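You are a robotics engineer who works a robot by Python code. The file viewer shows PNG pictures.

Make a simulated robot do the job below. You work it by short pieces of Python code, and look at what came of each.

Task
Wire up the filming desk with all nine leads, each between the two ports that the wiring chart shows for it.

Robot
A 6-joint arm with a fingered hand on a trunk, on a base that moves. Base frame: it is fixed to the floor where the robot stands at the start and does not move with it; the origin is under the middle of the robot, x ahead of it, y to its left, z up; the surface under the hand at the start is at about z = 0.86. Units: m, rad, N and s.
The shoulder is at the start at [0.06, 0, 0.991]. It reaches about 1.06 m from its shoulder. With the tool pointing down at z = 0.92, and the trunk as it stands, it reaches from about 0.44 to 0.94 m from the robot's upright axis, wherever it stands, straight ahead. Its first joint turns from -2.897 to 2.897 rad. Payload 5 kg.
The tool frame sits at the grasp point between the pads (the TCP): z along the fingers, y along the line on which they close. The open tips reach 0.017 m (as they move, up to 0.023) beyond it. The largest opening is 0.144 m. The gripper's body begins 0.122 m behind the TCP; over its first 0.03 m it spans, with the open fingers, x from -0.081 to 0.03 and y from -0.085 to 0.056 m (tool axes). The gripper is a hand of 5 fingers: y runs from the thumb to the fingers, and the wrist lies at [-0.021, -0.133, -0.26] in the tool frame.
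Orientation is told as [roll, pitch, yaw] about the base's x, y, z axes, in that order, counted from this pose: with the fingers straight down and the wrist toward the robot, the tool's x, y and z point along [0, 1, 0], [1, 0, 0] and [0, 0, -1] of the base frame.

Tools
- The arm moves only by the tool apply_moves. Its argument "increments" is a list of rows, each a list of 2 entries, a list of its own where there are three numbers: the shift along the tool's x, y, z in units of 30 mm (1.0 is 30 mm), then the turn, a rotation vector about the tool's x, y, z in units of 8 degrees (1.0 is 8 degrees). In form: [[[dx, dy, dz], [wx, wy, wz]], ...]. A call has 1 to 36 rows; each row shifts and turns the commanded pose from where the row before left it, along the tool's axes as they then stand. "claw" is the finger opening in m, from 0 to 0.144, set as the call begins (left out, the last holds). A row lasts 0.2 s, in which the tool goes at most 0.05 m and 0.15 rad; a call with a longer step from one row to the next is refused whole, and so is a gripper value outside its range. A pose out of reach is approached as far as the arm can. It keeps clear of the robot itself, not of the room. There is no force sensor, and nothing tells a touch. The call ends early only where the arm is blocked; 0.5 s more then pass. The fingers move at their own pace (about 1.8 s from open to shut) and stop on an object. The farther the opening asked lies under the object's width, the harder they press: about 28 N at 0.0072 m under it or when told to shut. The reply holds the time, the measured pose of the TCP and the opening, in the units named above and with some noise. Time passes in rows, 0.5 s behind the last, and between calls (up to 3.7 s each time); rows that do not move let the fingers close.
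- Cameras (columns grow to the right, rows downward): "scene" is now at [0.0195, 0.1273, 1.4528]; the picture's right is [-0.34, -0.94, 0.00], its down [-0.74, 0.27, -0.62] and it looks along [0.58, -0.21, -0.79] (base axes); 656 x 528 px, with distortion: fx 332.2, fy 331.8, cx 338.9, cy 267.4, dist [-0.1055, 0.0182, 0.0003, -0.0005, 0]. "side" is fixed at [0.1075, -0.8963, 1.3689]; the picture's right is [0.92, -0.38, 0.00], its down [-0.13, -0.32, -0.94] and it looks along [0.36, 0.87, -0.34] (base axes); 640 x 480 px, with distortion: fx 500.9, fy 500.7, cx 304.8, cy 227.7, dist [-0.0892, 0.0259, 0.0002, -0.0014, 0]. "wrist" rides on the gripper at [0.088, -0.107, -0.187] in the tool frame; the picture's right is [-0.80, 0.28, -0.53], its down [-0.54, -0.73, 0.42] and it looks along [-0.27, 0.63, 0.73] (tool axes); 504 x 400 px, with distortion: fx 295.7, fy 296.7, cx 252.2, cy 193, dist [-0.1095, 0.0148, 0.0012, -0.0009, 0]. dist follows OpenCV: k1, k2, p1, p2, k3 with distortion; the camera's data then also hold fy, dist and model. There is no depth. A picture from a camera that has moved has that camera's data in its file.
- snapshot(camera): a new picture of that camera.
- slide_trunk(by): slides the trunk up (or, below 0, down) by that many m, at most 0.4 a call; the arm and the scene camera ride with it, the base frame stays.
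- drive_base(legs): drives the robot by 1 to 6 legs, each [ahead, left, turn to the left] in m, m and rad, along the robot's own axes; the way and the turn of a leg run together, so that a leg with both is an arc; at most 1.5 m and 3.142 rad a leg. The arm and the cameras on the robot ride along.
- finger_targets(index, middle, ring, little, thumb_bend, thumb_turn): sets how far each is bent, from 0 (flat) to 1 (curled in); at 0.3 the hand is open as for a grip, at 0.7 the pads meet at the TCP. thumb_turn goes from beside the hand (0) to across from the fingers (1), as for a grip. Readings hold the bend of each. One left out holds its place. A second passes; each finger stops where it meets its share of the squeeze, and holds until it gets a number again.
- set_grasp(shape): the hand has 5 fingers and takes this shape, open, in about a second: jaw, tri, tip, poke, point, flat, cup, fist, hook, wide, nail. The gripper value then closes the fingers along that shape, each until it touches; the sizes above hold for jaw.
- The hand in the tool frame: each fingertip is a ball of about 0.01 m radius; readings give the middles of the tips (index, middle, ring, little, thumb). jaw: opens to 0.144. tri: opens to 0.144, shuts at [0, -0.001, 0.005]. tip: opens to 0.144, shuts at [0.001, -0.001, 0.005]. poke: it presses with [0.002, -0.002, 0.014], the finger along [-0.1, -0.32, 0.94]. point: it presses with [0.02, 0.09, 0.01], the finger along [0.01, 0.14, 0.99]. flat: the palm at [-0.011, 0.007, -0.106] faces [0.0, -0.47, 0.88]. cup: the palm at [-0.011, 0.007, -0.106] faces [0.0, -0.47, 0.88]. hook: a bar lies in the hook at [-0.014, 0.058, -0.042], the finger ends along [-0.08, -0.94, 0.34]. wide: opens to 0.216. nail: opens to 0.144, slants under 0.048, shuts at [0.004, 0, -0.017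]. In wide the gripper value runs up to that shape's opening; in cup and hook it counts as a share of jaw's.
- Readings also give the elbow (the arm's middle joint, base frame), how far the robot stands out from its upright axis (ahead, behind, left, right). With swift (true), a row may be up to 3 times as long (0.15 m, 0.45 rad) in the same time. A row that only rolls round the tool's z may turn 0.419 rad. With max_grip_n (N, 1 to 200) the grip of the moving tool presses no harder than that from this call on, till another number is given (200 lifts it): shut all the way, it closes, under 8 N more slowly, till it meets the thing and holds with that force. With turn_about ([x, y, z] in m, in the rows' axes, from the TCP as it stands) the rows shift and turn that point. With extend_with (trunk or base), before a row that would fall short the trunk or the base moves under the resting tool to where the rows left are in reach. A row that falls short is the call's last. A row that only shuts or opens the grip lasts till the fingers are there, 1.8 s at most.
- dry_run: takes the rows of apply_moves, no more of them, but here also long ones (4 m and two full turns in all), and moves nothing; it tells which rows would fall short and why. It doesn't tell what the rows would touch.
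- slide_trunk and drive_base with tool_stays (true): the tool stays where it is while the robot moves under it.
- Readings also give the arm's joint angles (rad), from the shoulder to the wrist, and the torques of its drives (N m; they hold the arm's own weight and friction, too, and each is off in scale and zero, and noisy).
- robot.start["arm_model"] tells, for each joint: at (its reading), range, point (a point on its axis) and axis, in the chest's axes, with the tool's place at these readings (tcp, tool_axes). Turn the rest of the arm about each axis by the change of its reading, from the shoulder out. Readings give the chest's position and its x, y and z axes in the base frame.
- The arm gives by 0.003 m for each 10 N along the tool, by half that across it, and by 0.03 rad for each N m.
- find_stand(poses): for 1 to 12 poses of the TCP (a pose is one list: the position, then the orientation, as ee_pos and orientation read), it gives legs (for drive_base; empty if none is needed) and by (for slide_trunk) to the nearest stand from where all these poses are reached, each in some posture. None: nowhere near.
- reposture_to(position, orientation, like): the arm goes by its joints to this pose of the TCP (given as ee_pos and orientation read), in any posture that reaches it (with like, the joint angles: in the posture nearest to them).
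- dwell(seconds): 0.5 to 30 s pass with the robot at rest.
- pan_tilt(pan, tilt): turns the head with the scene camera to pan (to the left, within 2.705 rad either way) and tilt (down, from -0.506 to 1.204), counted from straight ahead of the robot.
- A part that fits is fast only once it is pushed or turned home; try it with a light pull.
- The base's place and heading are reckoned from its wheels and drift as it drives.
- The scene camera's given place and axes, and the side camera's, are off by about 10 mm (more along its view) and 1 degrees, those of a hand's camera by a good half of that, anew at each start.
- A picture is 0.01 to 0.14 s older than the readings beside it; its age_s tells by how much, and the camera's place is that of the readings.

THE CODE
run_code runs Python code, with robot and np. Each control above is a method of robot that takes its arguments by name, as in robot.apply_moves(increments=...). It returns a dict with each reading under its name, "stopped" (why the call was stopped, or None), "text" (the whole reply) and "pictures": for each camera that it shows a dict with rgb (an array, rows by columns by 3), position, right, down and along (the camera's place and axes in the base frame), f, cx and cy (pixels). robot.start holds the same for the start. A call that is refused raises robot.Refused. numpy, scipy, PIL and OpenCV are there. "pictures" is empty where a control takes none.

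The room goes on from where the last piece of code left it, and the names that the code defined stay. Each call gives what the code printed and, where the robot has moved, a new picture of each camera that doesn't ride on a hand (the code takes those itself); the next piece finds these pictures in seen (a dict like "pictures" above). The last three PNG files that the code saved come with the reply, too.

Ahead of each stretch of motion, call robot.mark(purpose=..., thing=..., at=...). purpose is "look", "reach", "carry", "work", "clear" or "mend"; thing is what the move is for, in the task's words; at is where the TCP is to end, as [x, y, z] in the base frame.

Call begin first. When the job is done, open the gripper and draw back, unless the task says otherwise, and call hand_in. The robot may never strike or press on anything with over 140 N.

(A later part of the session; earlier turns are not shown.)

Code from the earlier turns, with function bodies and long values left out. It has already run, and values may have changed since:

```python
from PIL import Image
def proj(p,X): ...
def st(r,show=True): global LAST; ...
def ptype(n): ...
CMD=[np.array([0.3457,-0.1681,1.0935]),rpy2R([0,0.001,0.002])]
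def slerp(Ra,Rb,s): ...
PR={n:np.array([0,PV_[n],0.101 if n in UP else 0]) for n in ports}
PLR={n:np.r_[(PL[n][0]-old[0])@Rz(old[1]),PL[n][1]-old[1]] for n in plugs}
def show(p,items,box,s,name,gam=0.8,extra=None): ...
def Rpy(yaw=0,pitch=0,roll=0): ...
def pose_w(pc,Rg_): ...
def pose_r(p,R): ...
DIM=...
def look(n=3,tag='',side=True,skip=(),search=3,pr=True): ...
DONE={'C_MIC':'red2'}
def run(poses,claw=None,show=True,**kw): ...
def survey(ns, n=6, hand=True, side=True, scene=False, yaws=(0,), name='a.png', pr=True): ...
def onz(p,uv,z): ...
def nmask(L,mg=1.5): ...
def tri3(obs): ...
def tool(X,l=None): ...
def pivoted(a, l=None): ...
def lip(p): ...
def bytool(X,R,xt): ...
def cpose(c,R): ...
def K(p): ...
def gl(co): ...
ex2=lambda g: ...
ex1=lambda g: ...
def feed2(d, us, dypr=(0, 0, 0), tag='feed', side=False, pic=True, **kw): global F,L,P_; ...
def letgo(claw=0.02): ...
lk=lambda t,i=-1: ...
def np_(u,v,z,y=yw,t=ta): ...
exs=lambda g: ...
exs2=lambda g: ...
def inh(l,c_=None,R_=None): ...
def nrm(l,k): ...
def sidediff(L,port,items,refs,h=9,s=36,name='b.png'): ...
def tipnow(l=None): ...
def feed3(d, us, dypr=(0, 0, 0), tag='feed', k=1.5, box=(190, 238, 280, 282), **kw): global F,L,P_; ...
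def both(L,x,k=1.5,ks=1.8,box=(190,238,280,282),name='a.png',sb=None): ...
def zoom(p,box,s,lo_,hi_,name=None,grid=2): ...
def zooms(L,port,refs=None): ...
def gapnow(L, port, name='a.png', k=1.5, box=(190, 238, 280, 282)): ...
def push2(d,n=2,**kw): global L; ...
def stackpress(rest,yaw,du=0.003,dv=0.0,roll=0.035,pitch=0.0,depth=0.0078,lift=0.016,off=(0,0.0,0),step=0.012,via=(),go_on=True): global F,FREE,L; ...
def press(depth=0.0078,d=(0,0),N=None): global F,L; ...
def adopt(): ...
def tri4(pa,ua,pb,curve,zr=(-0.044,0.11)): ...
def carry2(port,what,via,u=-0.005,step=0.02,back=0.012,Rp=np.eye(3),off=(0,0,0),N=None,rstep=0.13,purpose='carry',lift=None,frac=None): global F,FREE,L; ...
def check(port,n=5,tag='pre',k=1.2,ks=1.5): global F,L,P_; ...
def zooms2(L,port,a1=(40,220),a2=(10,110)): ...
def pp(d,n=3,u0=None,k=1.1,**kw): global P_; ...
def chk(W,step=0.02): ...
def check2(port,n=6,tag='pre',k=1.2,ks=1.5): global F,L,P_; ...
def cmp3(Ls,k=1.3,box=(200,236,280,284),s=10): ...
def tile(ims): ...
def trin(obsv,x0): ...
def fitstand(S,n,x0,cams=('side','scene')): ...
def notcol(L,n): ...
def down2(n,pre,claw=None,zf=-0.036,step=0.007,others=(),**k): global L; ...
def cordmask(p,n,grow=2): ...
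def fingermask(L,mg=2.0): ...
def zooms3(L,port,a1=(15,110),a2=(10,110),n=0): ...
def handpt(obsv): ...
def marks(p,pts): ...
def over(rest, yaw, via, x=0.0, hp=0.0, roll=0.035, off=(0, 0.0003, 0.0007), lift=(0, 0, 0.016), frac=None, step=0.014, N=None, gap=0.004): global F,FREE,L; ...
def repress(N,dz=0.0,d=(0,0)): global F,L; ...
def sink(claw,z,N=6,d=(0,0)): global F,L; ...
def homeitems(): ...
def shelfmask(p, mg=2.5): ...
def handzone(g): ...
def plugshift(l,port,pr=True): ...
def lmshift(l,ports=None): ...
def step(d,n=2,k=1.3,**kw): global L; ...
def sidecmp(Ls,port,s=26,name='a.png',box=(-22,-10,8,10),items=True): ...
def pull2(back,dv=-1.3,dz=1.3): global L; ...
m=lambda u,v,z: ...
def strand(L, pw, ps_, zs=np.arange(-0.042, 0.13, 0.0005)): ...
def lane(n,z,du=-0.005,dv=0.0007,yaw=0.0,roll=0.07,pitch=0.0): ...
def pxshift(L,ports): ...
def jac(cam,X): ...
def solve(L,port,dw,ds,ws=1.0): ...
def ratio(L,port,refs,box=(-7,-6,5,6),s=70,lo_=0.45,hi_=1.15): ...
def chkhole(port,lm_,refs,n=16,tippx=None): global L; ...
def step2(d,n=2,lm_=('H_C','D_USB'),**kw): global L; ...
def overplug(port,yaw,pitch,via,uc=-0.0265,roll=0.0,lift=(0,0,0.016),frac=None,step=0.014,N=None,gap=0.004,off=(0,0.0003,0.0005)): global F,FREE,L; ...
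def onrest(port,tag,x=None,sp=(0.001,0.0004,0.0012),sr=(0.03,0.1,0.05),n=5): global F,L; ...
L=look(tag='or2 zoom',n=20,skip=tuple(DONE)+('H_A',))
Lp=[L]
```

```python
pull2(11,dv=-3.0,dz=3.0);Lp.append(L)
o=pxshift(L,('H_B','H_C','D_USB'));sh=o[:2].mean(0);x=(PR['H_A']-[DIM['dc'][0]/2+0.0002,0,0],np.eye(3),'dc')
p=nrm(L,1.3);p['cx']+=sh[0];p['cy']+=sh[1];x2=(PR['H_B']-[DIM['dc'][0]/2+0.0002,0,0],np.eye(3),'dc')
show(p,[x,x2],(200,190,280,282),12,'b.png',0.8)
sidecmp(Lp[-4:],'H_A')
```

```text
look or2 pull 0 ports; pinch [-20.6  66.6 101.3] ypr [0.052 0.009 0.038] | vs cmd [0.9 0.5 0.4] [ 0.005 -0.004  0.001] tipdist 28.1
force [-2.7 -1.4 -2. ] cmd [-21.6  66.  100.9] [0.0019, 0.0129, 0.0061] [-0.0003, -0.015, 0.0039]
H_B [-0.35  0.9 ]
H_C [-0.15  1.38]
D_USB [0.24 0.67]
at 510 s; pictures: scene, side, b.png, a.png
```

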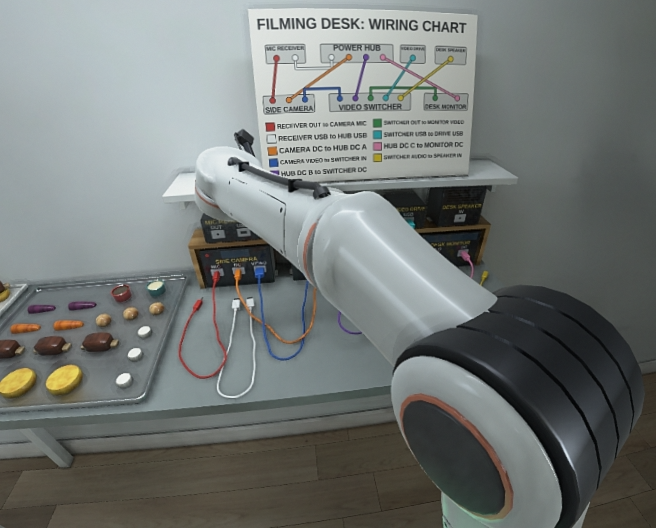

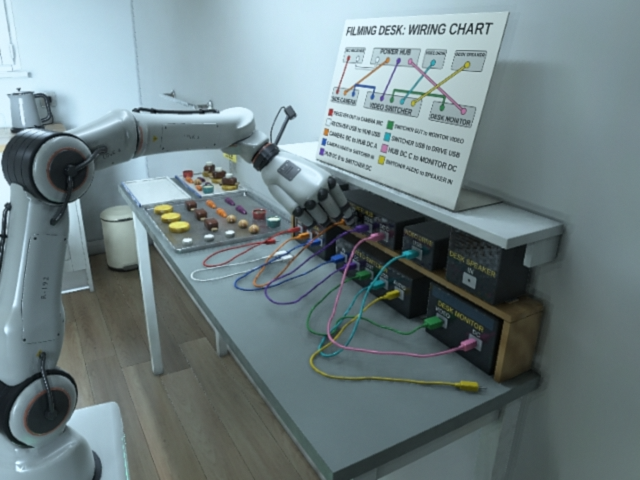

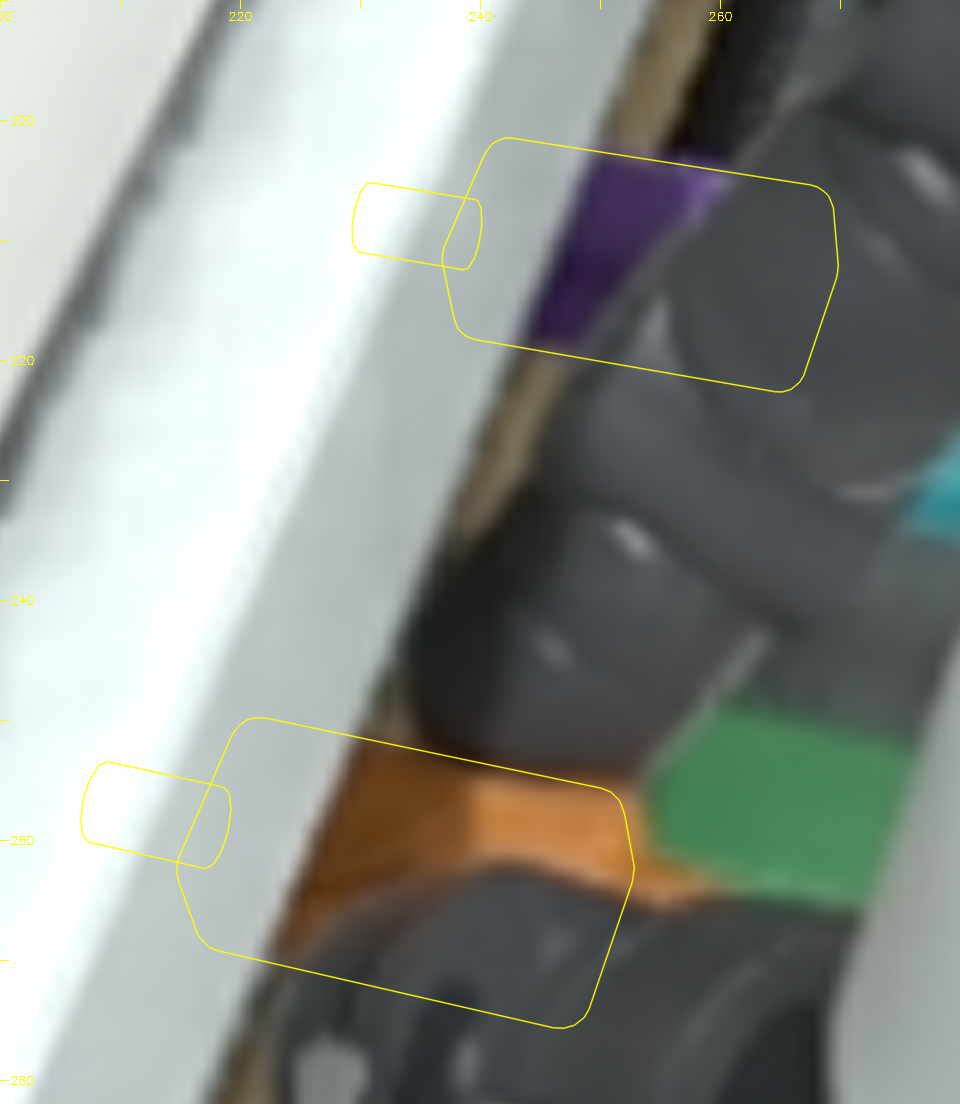

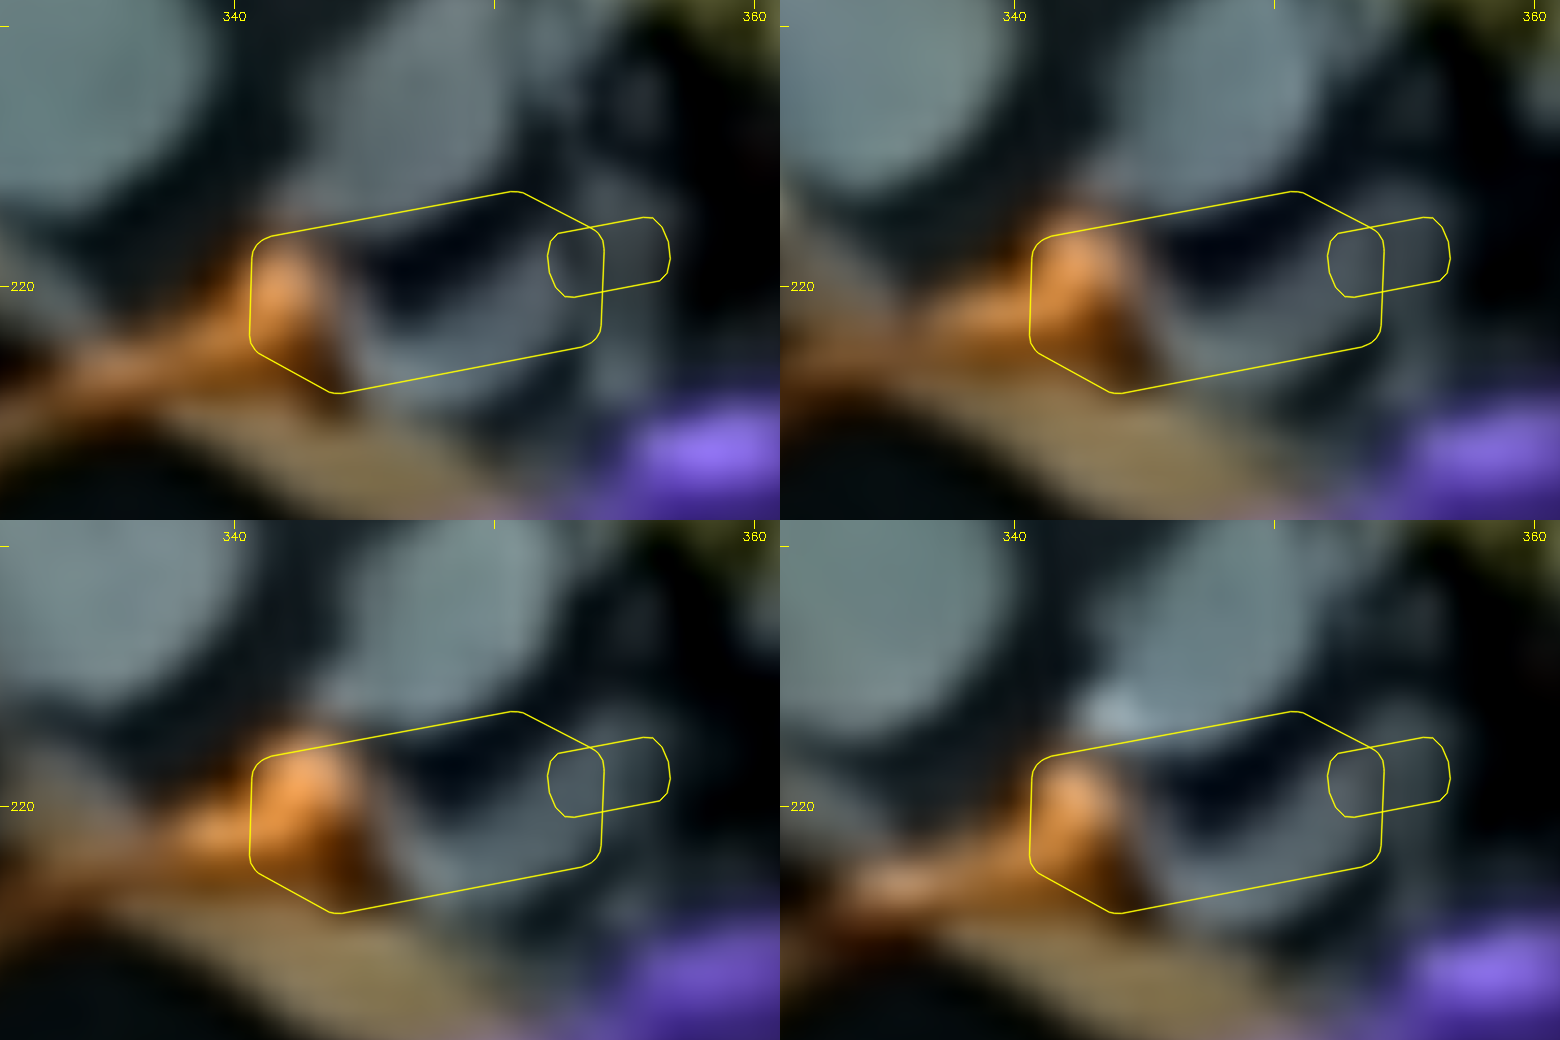

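```python
L=look(tag='or2 zoom',n=16,skip=tuple(DONE)+('H_A',))
def home(p,n=None):
    n=DONE.get(p,n);return (PR[p]-[DIM[ptype(n)][0]/2+0.0002,0,0],np.eye(3),ptype(n))
ims=[]
for p in('H_A','H_C','D_USB','W_DC','W_IN','W_OUT'):
    x=home(p,'or2');b=proj(L['cam'],x[0]-[0.008,0,0])[0].round();ims.append(show(nrm(L,1.3),[x],(b[0]-20,b[1]-15,b[0]+20,b[1]+15),13,None,0.8))
Image.fromarray(np.vstack([np.hstack(ims[:3]),np.hstack(ims[3:])])).save('a.png')
```

```text
look or2 zoom 0 ports; pinch [-20.6  66.6 101.3] ypr [0.052 0.009 0.038] | vs cmd [0.9 0.5 0.4] [ 0.005 -0.004  0.001] tipdist 28.1
at 510 s; pictures: a.png
```

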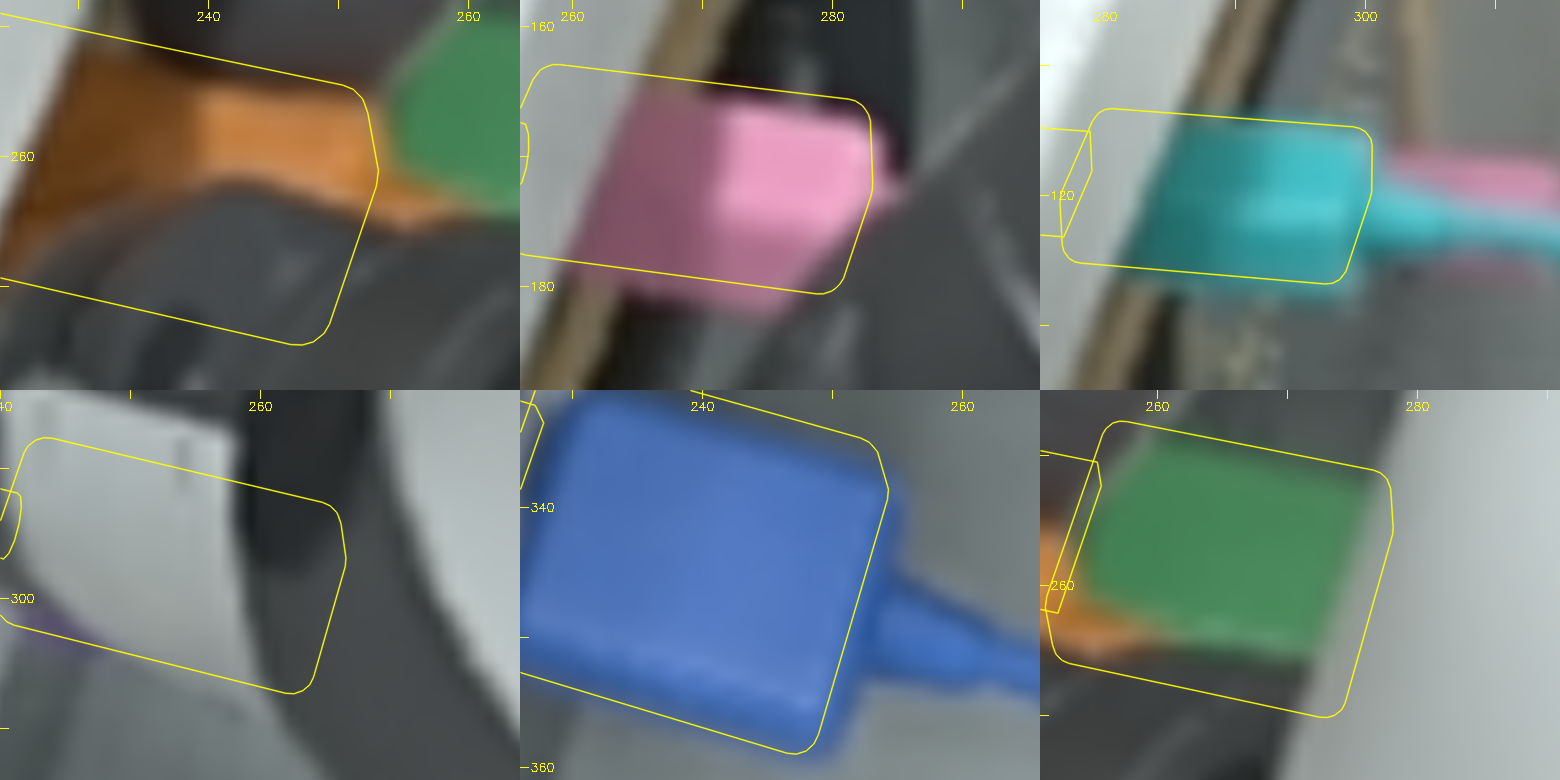

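```python
cp,cR=pose_r(*CMD)
robot.mark(purpose='work',thing='regrip the orange plug at its axis in hub DC A and press it home',at=pose_w(cp+[0.009,0,-0.002],cR)[0].tolist())
R1=Rpy(0.03,-0.02,0.0)
run([pose_w(cp+[0.001,0,0],cR),pose_w(cp+[0.001,0.0005,-0.0008],slerp(cR,R1,0.5)),pose_w(cp+[0.001,0.0008,-0.0016],R1)],claw=0.018,max_grip_n=20,show=False);FREE=LAST
L=look(tag='or2 open in port',n=10,skip=tuple(DONE)+('H_A',));print((L['tips']*1000).round(1).tolist())
o=pxshift(L,('H_B','H_C','D_USB'))
ims=[]
for p in('H_A','H_C','D_USB'):
    x=home(p,'or2');b=proj(L['cam'],x[0]-[0.004,0,0])[0].round();ims.append(show(nrm(L,1.3),[x],(b[0]-22,b[1]-20,b[0]+22,b[1]+20),12,None,0.8))
Image.fromarray(np.hstack(ims)).save('b.png');sidecmp([Lp[-1],L],'H_A')
```

```text
look or2 open in port 0 ports; pinch [-20.1  67.4  99. ] ypr [ 0.031 -0.022 -0.001] | vs cmd [ 0.4  0.6 -0.3] [ 0.001 -0.002 -0.001] tipdist 41.2
[[-18.8, 46.4, 100.1], [-20.1, 87.5, 98.4]]
H_B [0.21 1.06]
H_C [0.05 1.09]
D_USB [0.5  0.29]
at 511 s; pictures: scene, side, b.png, a.png
```

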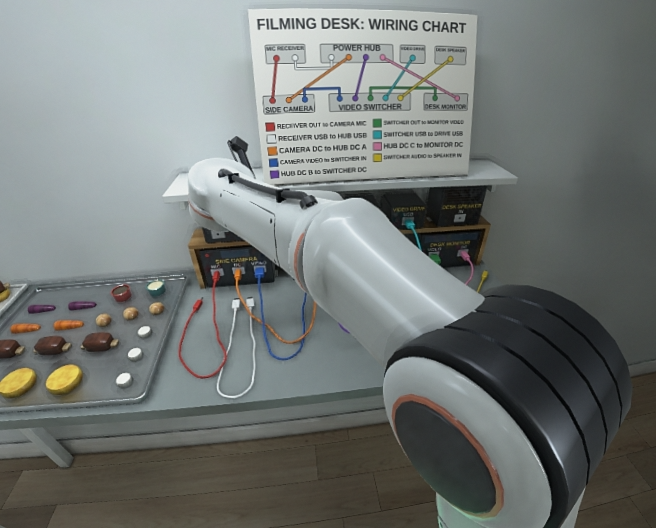

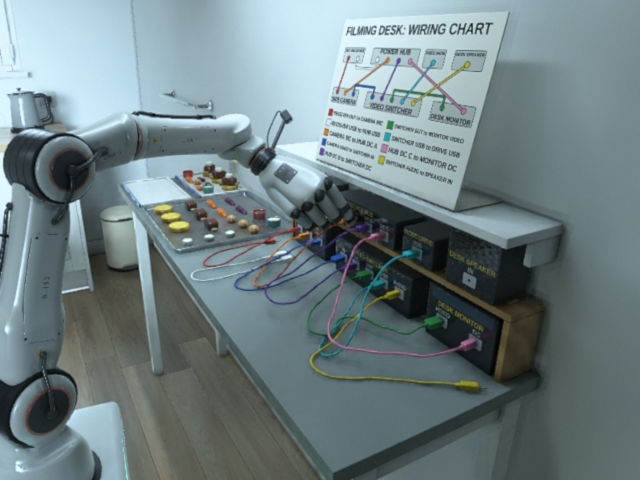

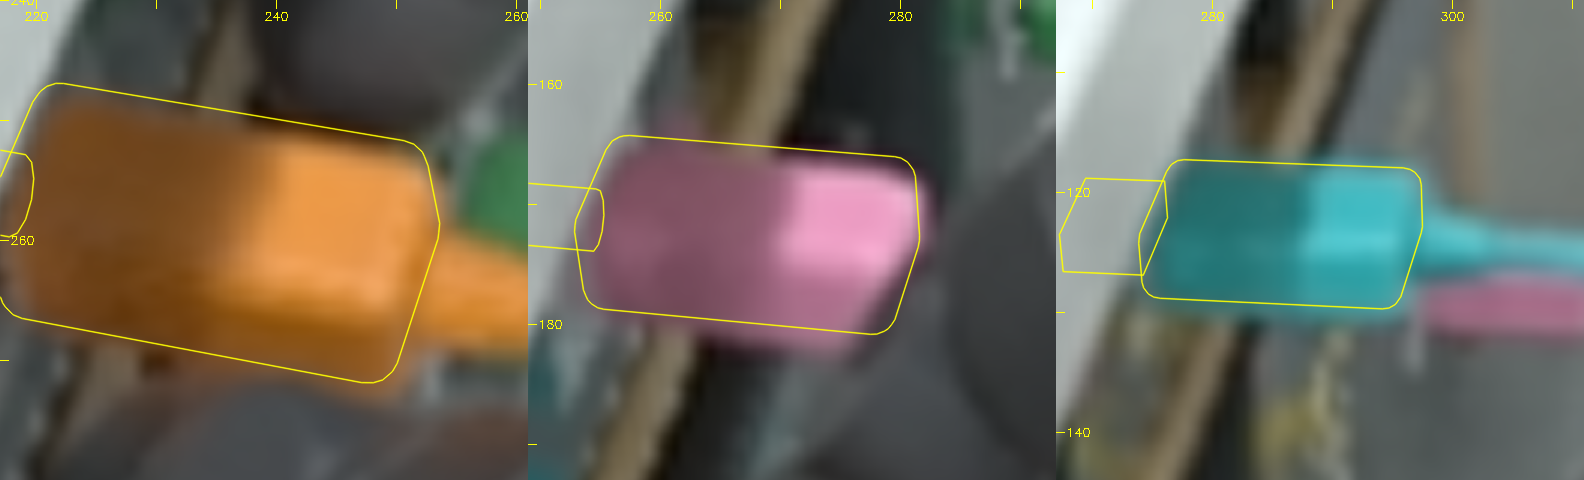

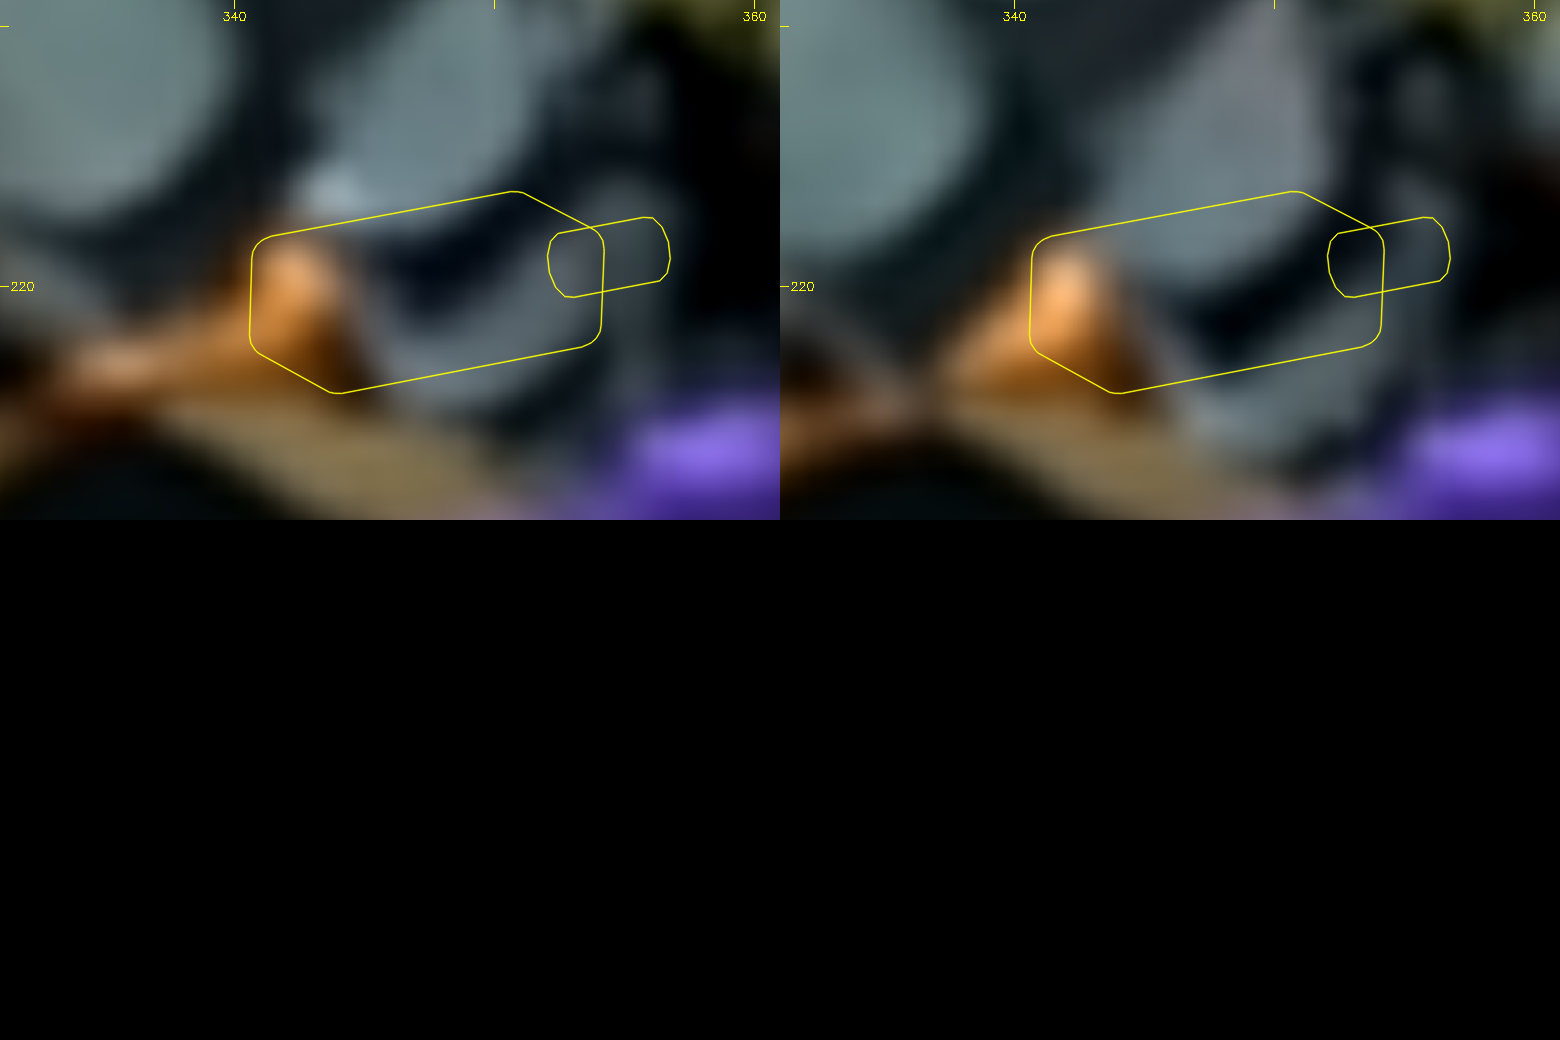

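```python
Lo=L;cp,cR=pose_r(*CMD)
run([pose_w(cp+[0,-0.0004,0.0003],cR)],claw=0.0,max_grip_n=18,show=False)
step2((7.5,0.9,-0.8),n=4,lm_=('H_C','D_USB'));Lp.append(L)
```

```text
look or2 push 0 ports; pinch [-18.1  65.6 101.2] ypr [ 0.025 -0.019  0.002] | vs cmd [-5.  -1.8  2.4] [-0.005  0.001  0.002] tipdist 27.7
force [13.7  2.2 -1.4] cmd [-13.1  67.3  98.8] [0.0022, 0.0136, 0.0058] [-0.0007, -0.0138, 0.0033]
H_C [-0.   -0.34]
D_USB [ 0.79 -0.94]
at 514 s; pictures: scene, side, b.png
```

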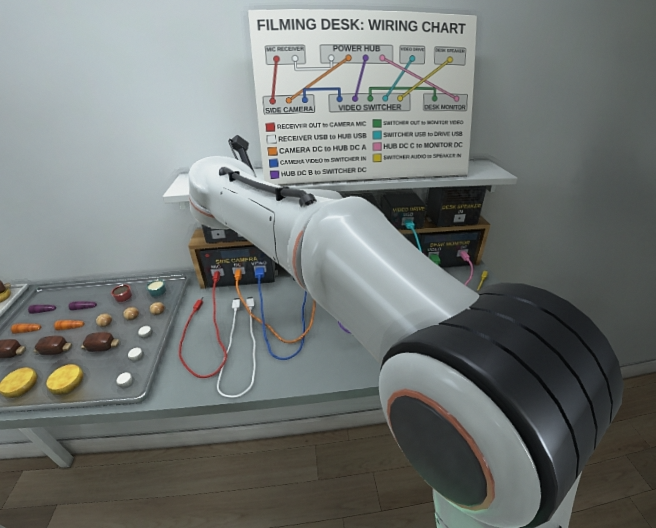

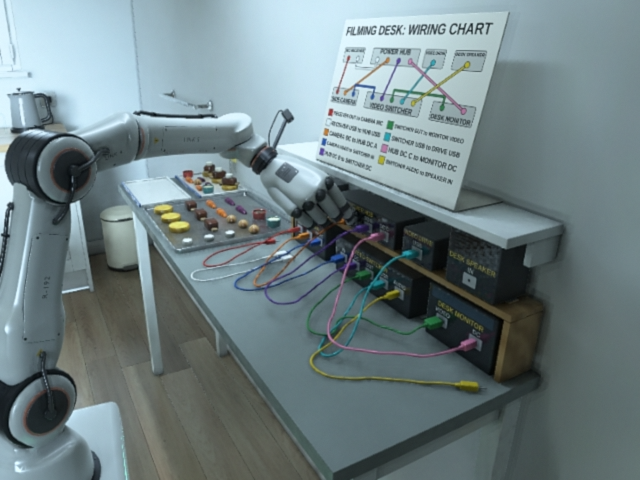

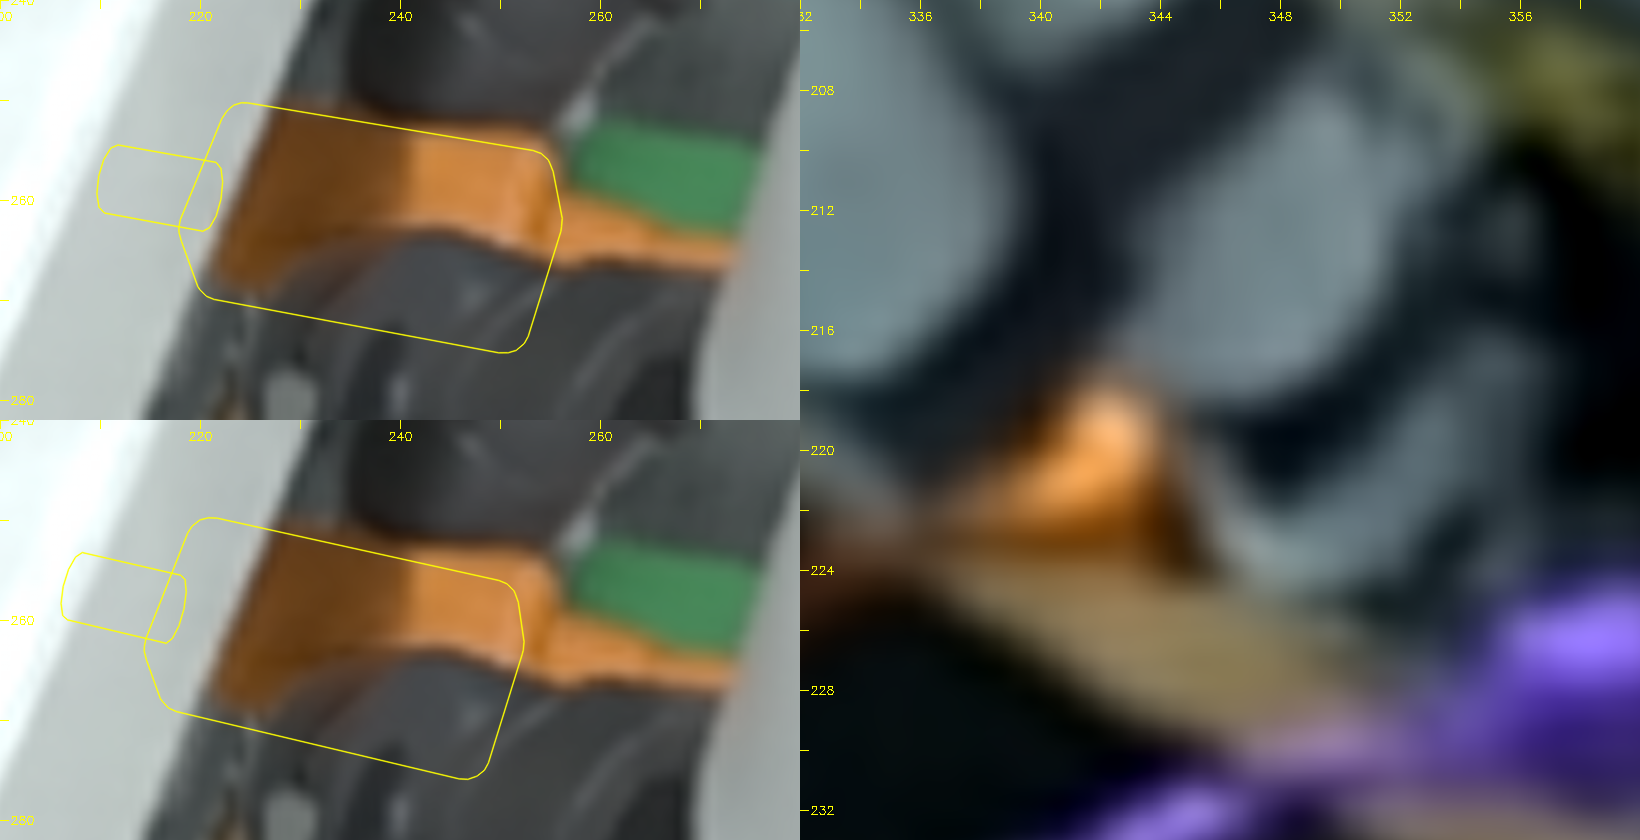

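```python
step2((1.8,1.0,-0.8),n=2,lm_=('H_C','D_USB'));Lp.append(L)
pull2(10,dv=-2.0,dz=1.9);Lp.append(L)
o=pxshift(L,('H_B','H_C','D_USB'))
ims=[]
for p in('H_A','H_C','D_USB'):
    x=home(p,'or2');b=proj(L['cam'],x[0]-[0.004,0,0])[0].round();ims.append(show(nrm(L,1.3),[x],(b[0]-22,b[1]-20,b[0]+22,b[1]+20),12,None,0.8))
Image.fromarray(np.hstack(ims)).save('a.png')
```

```text
look or2 push 0 ports; pinch [-17.4  66.9 101.3] ypr [ 0.025 -0.018  0.001] | vs cmd [-6.2 -1.4  3.3] [-0.005  0.002  0.001] tipdist 28.2
force [17.1  2.2 -1.8] cmd [-11.3  68.3  98. ] [0.0022, 0.0141, 0.0061] [-0.0007, -0.0138, 0.0033]
H_C [-0.44  0.13]
D_USB [ 0.54 -0.69]
look or2 pull 0 ports; pinch [-18.1  66.2 100.4] ypr [ 0.03  -0.022 -0.001] | vs cmd [ 3.1 -0.1  0.5] [ 0.    -0.002 -0.001] tipdist 28.5
force [-2.2 -0.1  1.1] cmd [-21.3  66.3  99.9] [0.0022, 0.0127, 0.0062] [0.0, -0.0156, 0.004]
H_B [ 0.04 -0.11]
H_C [-1.16  0.57]
D_USB [-0.28 -0.05]
at 515 s; pictures: scene, side, b.png, a.png
```

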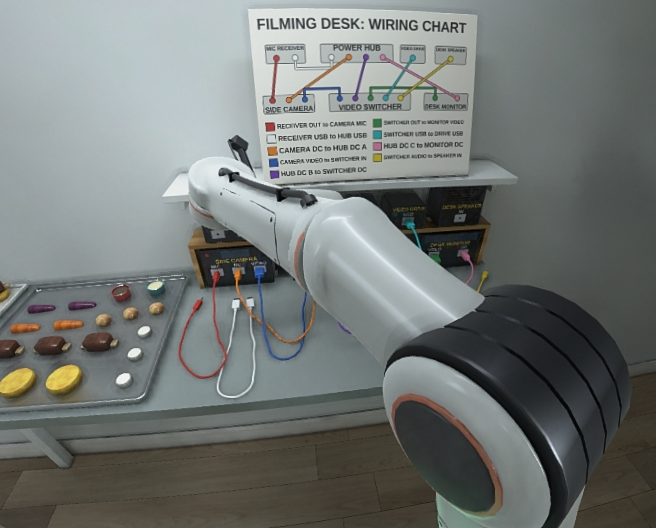

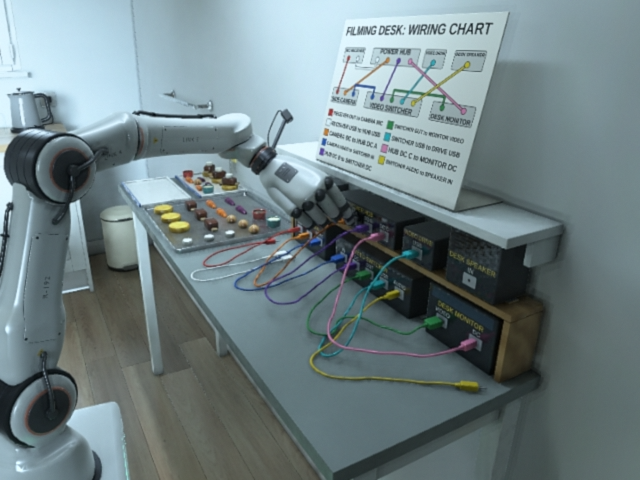

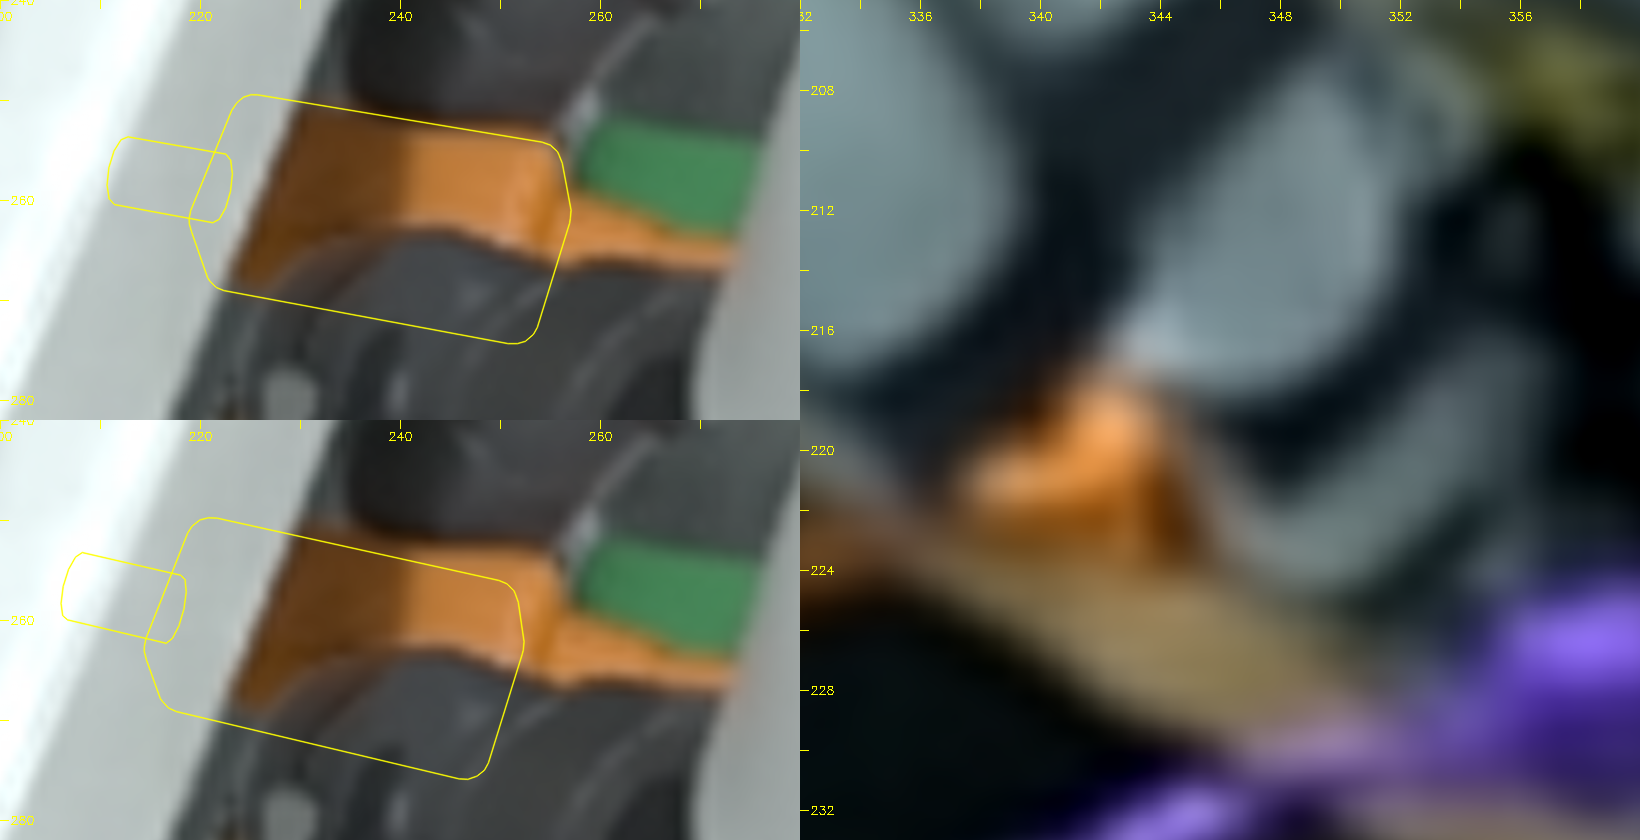

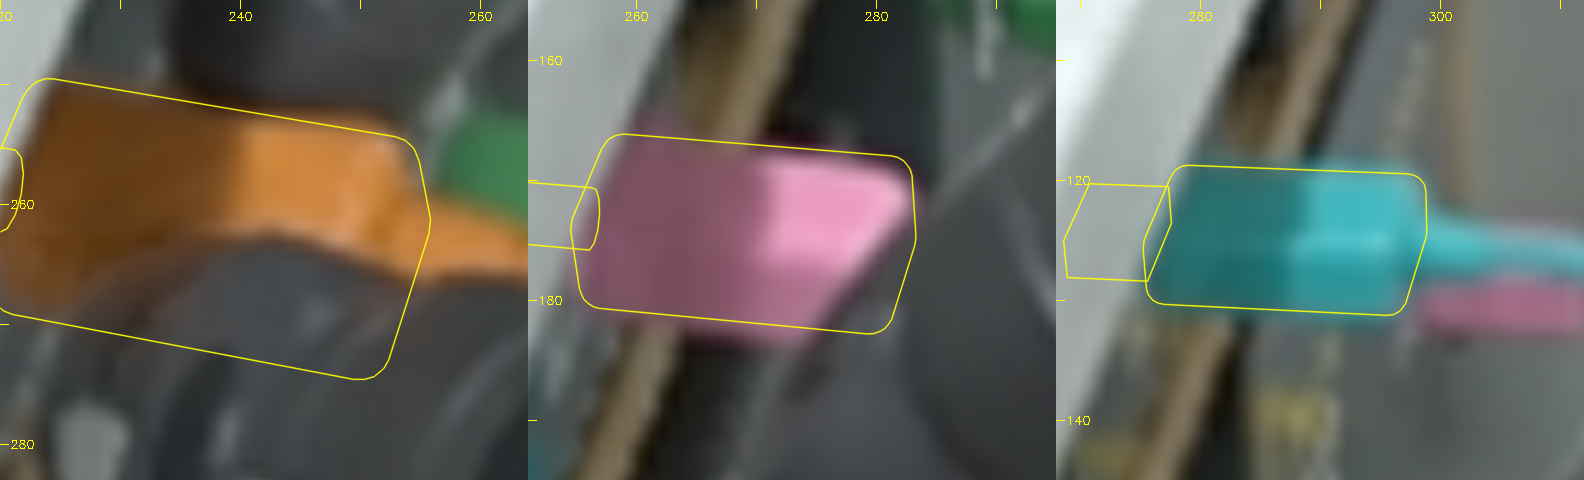

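```python
S=survey((),n=10,scene=True)
zoom(S['scene'],(170,250,370,410),8,0,255,'a.png',grid=10)
zoom(S['side'],(185,205,365,315),9,0,230,'b.png',grid=10);0
```

```text
at 515 s; pictures: a.png, b.png
```

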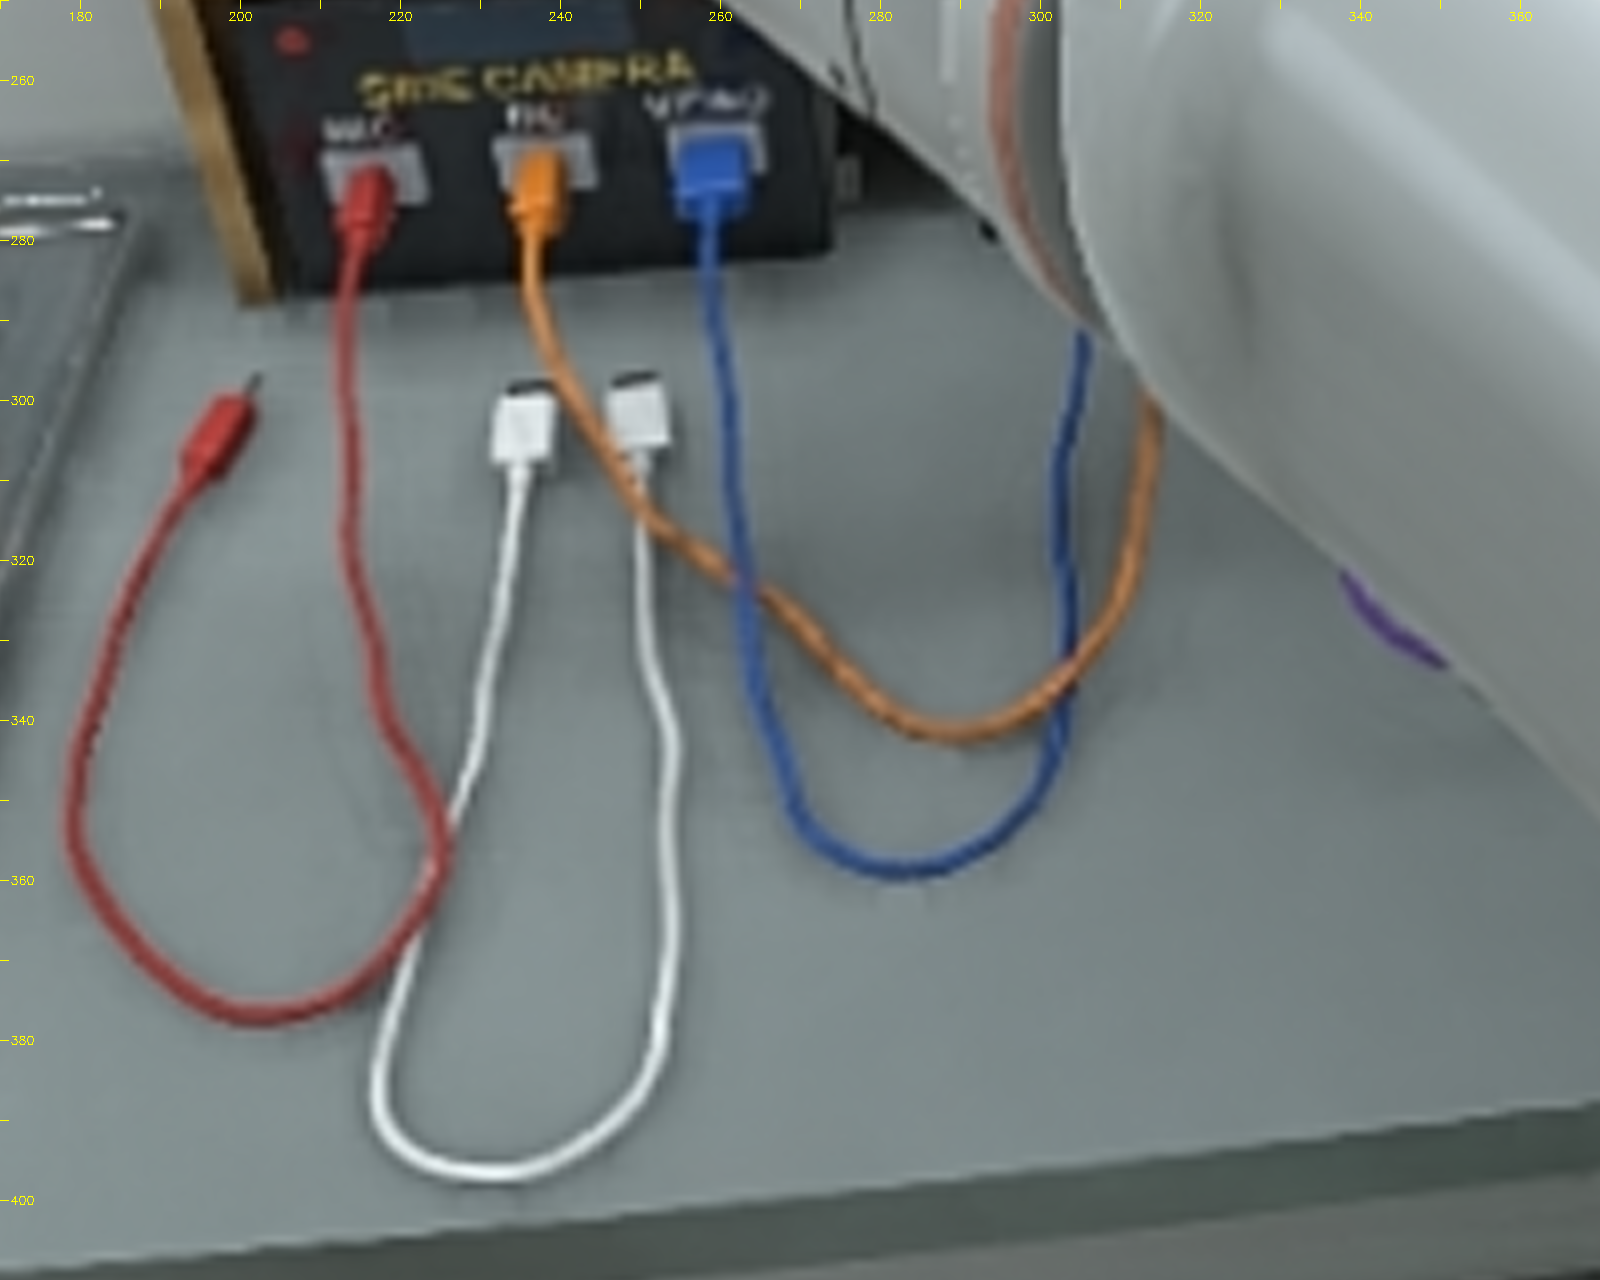

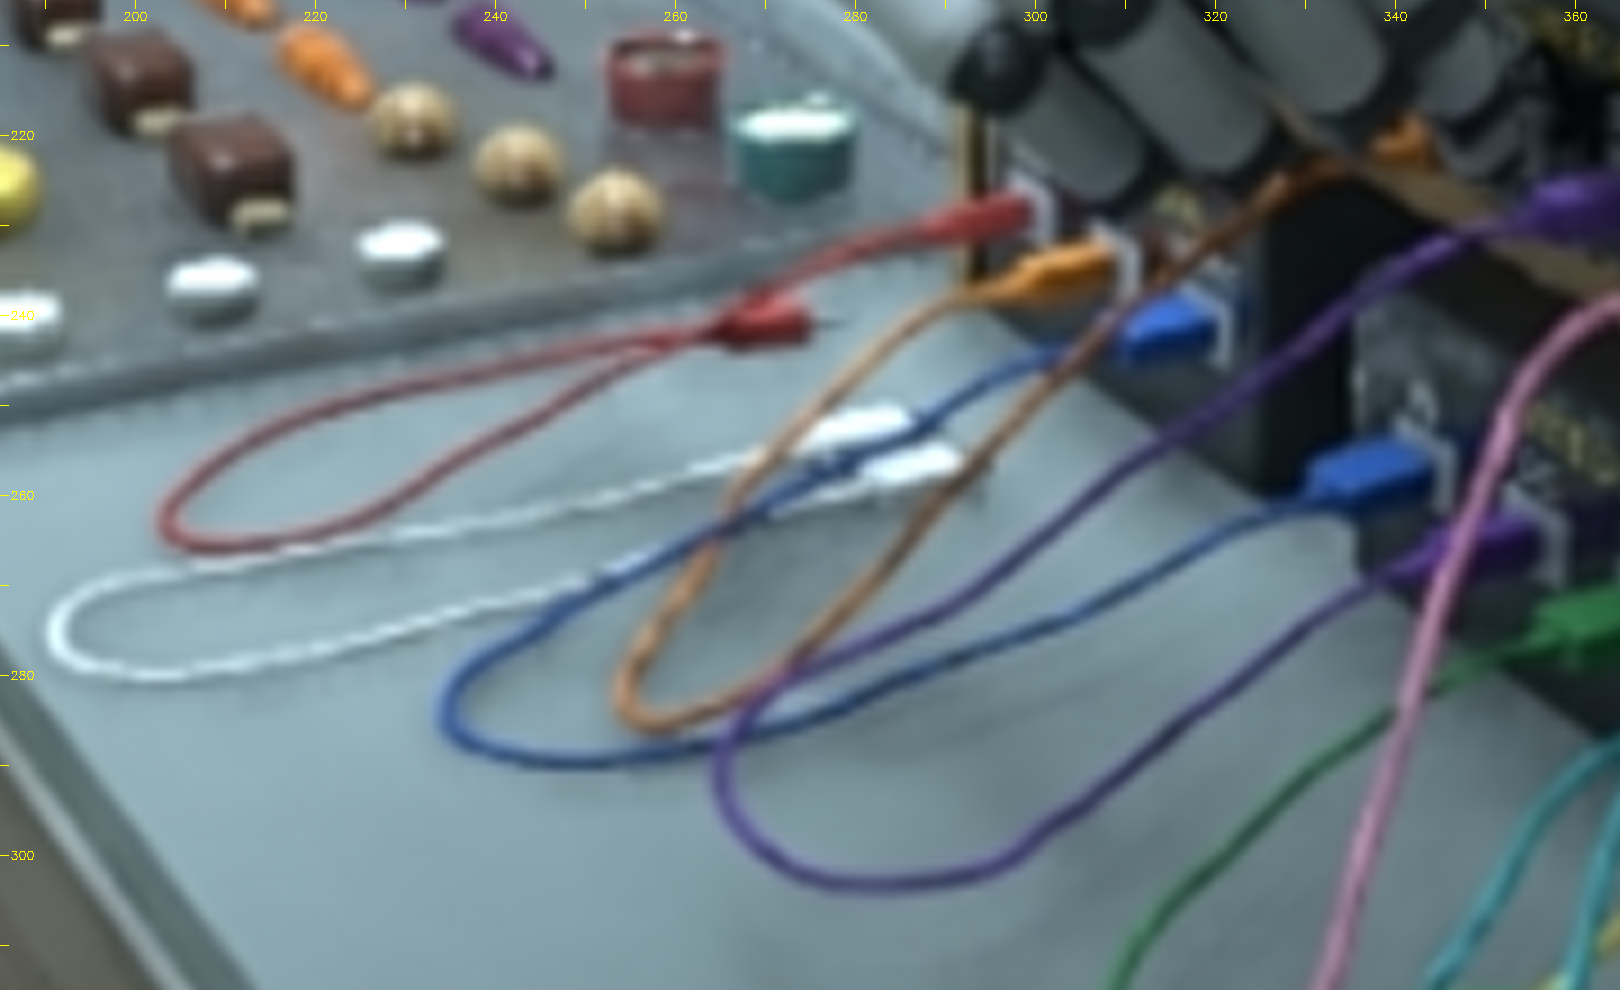

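```python
def cord3(S,pscene,pside,zs=np.arange(-0.043,0.12,0.0005),pr=True):
    P=np.array(pside,float);out=[]
    for q in pscene:
        Xs=np.array([onz(S['scene'],q,z) for z in zs]);s=proj(S['side'],Xs);d=np.full(len(zs),1e9)
        for a,b in zip(P[:-1],P[1:]):
            t=np.clip((s-a)@(b-a)/((b-a)@(b-a)),0,1);d=np.minimum(d,np.linalg.norm(s-a-t[:,None]*(b-a),axis=1))
        out.append(Xs[d.argmin()])
    out=np.array(out)
    if pr: print((out*1000).round(0).astype(int).tolist())
    return out
OR1=cord3(S,[(236.4,285),(238.5,293),(242,301),(246.5,308),(251.5,315),(258,320),(266,325),(272,331),(280,338)],[(296,237),(290,238.5),(283,243),(276,250),(270,256),(266,262),(263,268),(259,274),(255,280),(254.5,284)])
OR2=cord3(S,[(290,342),(298,338),(305,332),(310,324),(313,313),(314,301)],[(255,284),(259,285.5),(266,283),(274,278),(282,269),(289,260),(297,251),(305,243),(314,235),(322,229),(330,224)])
BL1=cord3(S,[(258.8,284),(260,294),(261,304),(262,314),(263,326),(265,338),(269,350)],[(309,243.5),(302,244.5),(295,247),(288,252),(278,257),(268,262),(256,268),(246,273),(238,278),(234.5,284)])
BL2=cord3(S,[(305,293),(303,305),(302.5,315),(303.5,327),(302,344),(296,354)],[(331,260.5),(324,262),(315,267),(305,273),(293,277.5),(280,283),(268,287),(250,290),(238,288)])
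RD=cord3(S,[(213.5,286),(213,296),(213.8,306),(213.8,318),(216,330),(219,341),(224,351)],[(288,230),(282,231.5),(275,235),(268,239),(258,243.5),(248,249),(238,254),(230,260),(222,264)])
for n_ in('wh1','wh2','red1'): PLR[n_]=fitstand(S,n_,PLR[n_])
print('rim',[(onz(S['scene'],q,-0.028)*1000).round(0).tolist() for q in[(185,279),(180,293),(175,307),(170,321)]])
```

```text
[[-55, 259, -1], [-77, 253, -6], [-96, 245, -14], [-114, 234, -19], [-131, 224, -25], [-145, 210, -28], [-159, 193, -31], [-173, 181, -36], [-189, 166, -41]]
[[-201, 147, -43], [-196, 130, -39], [-191, 115, -29], [-181, 104, -18], [-167, 96, -3], [-152, 92, 16]]
[[-58, 209, -2], [-84, 206, -9], [-110, 203, -15], [-136, 201, -21], [-164, 199, -28], [-193, 194, -33], [-221, 187, -38]]
[[-82, 108, -19], [-110, 115, -30], [-135, 118, -35], [-167, 118, -39], [-210, 123, -42], [-235, 136, -40]]
[[-53, 309, 0], [-79, 308, -7], [-106, 303, -13], [-136, 300, -20], [-167, 292, -25], [-193, 283, -30], [-217, 271, -33]]
lying wh1 [-77.3 265.2 -38.9] 0.024 moved [-0.08  0.31  0.02] cost/n 14.4
lying wh2 [-77.2 233.9 -38.9] 0.074 moved [ 0.55  0.15 -0.02] cost/n 10.0
lying red1 [-66.5 352.2 -38.9] -0.223 moved [ 0.1  -0.05 -0.  ] cost/n 2.9
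rim [[23.0, 397.0, -28.0], [-32.0, 396.0, -28.0], [-81.0, 396.0, -28.0], [-125.0, 395.0, -28.0]]
at 515 s; pictures: none, as the robot has not moved
```

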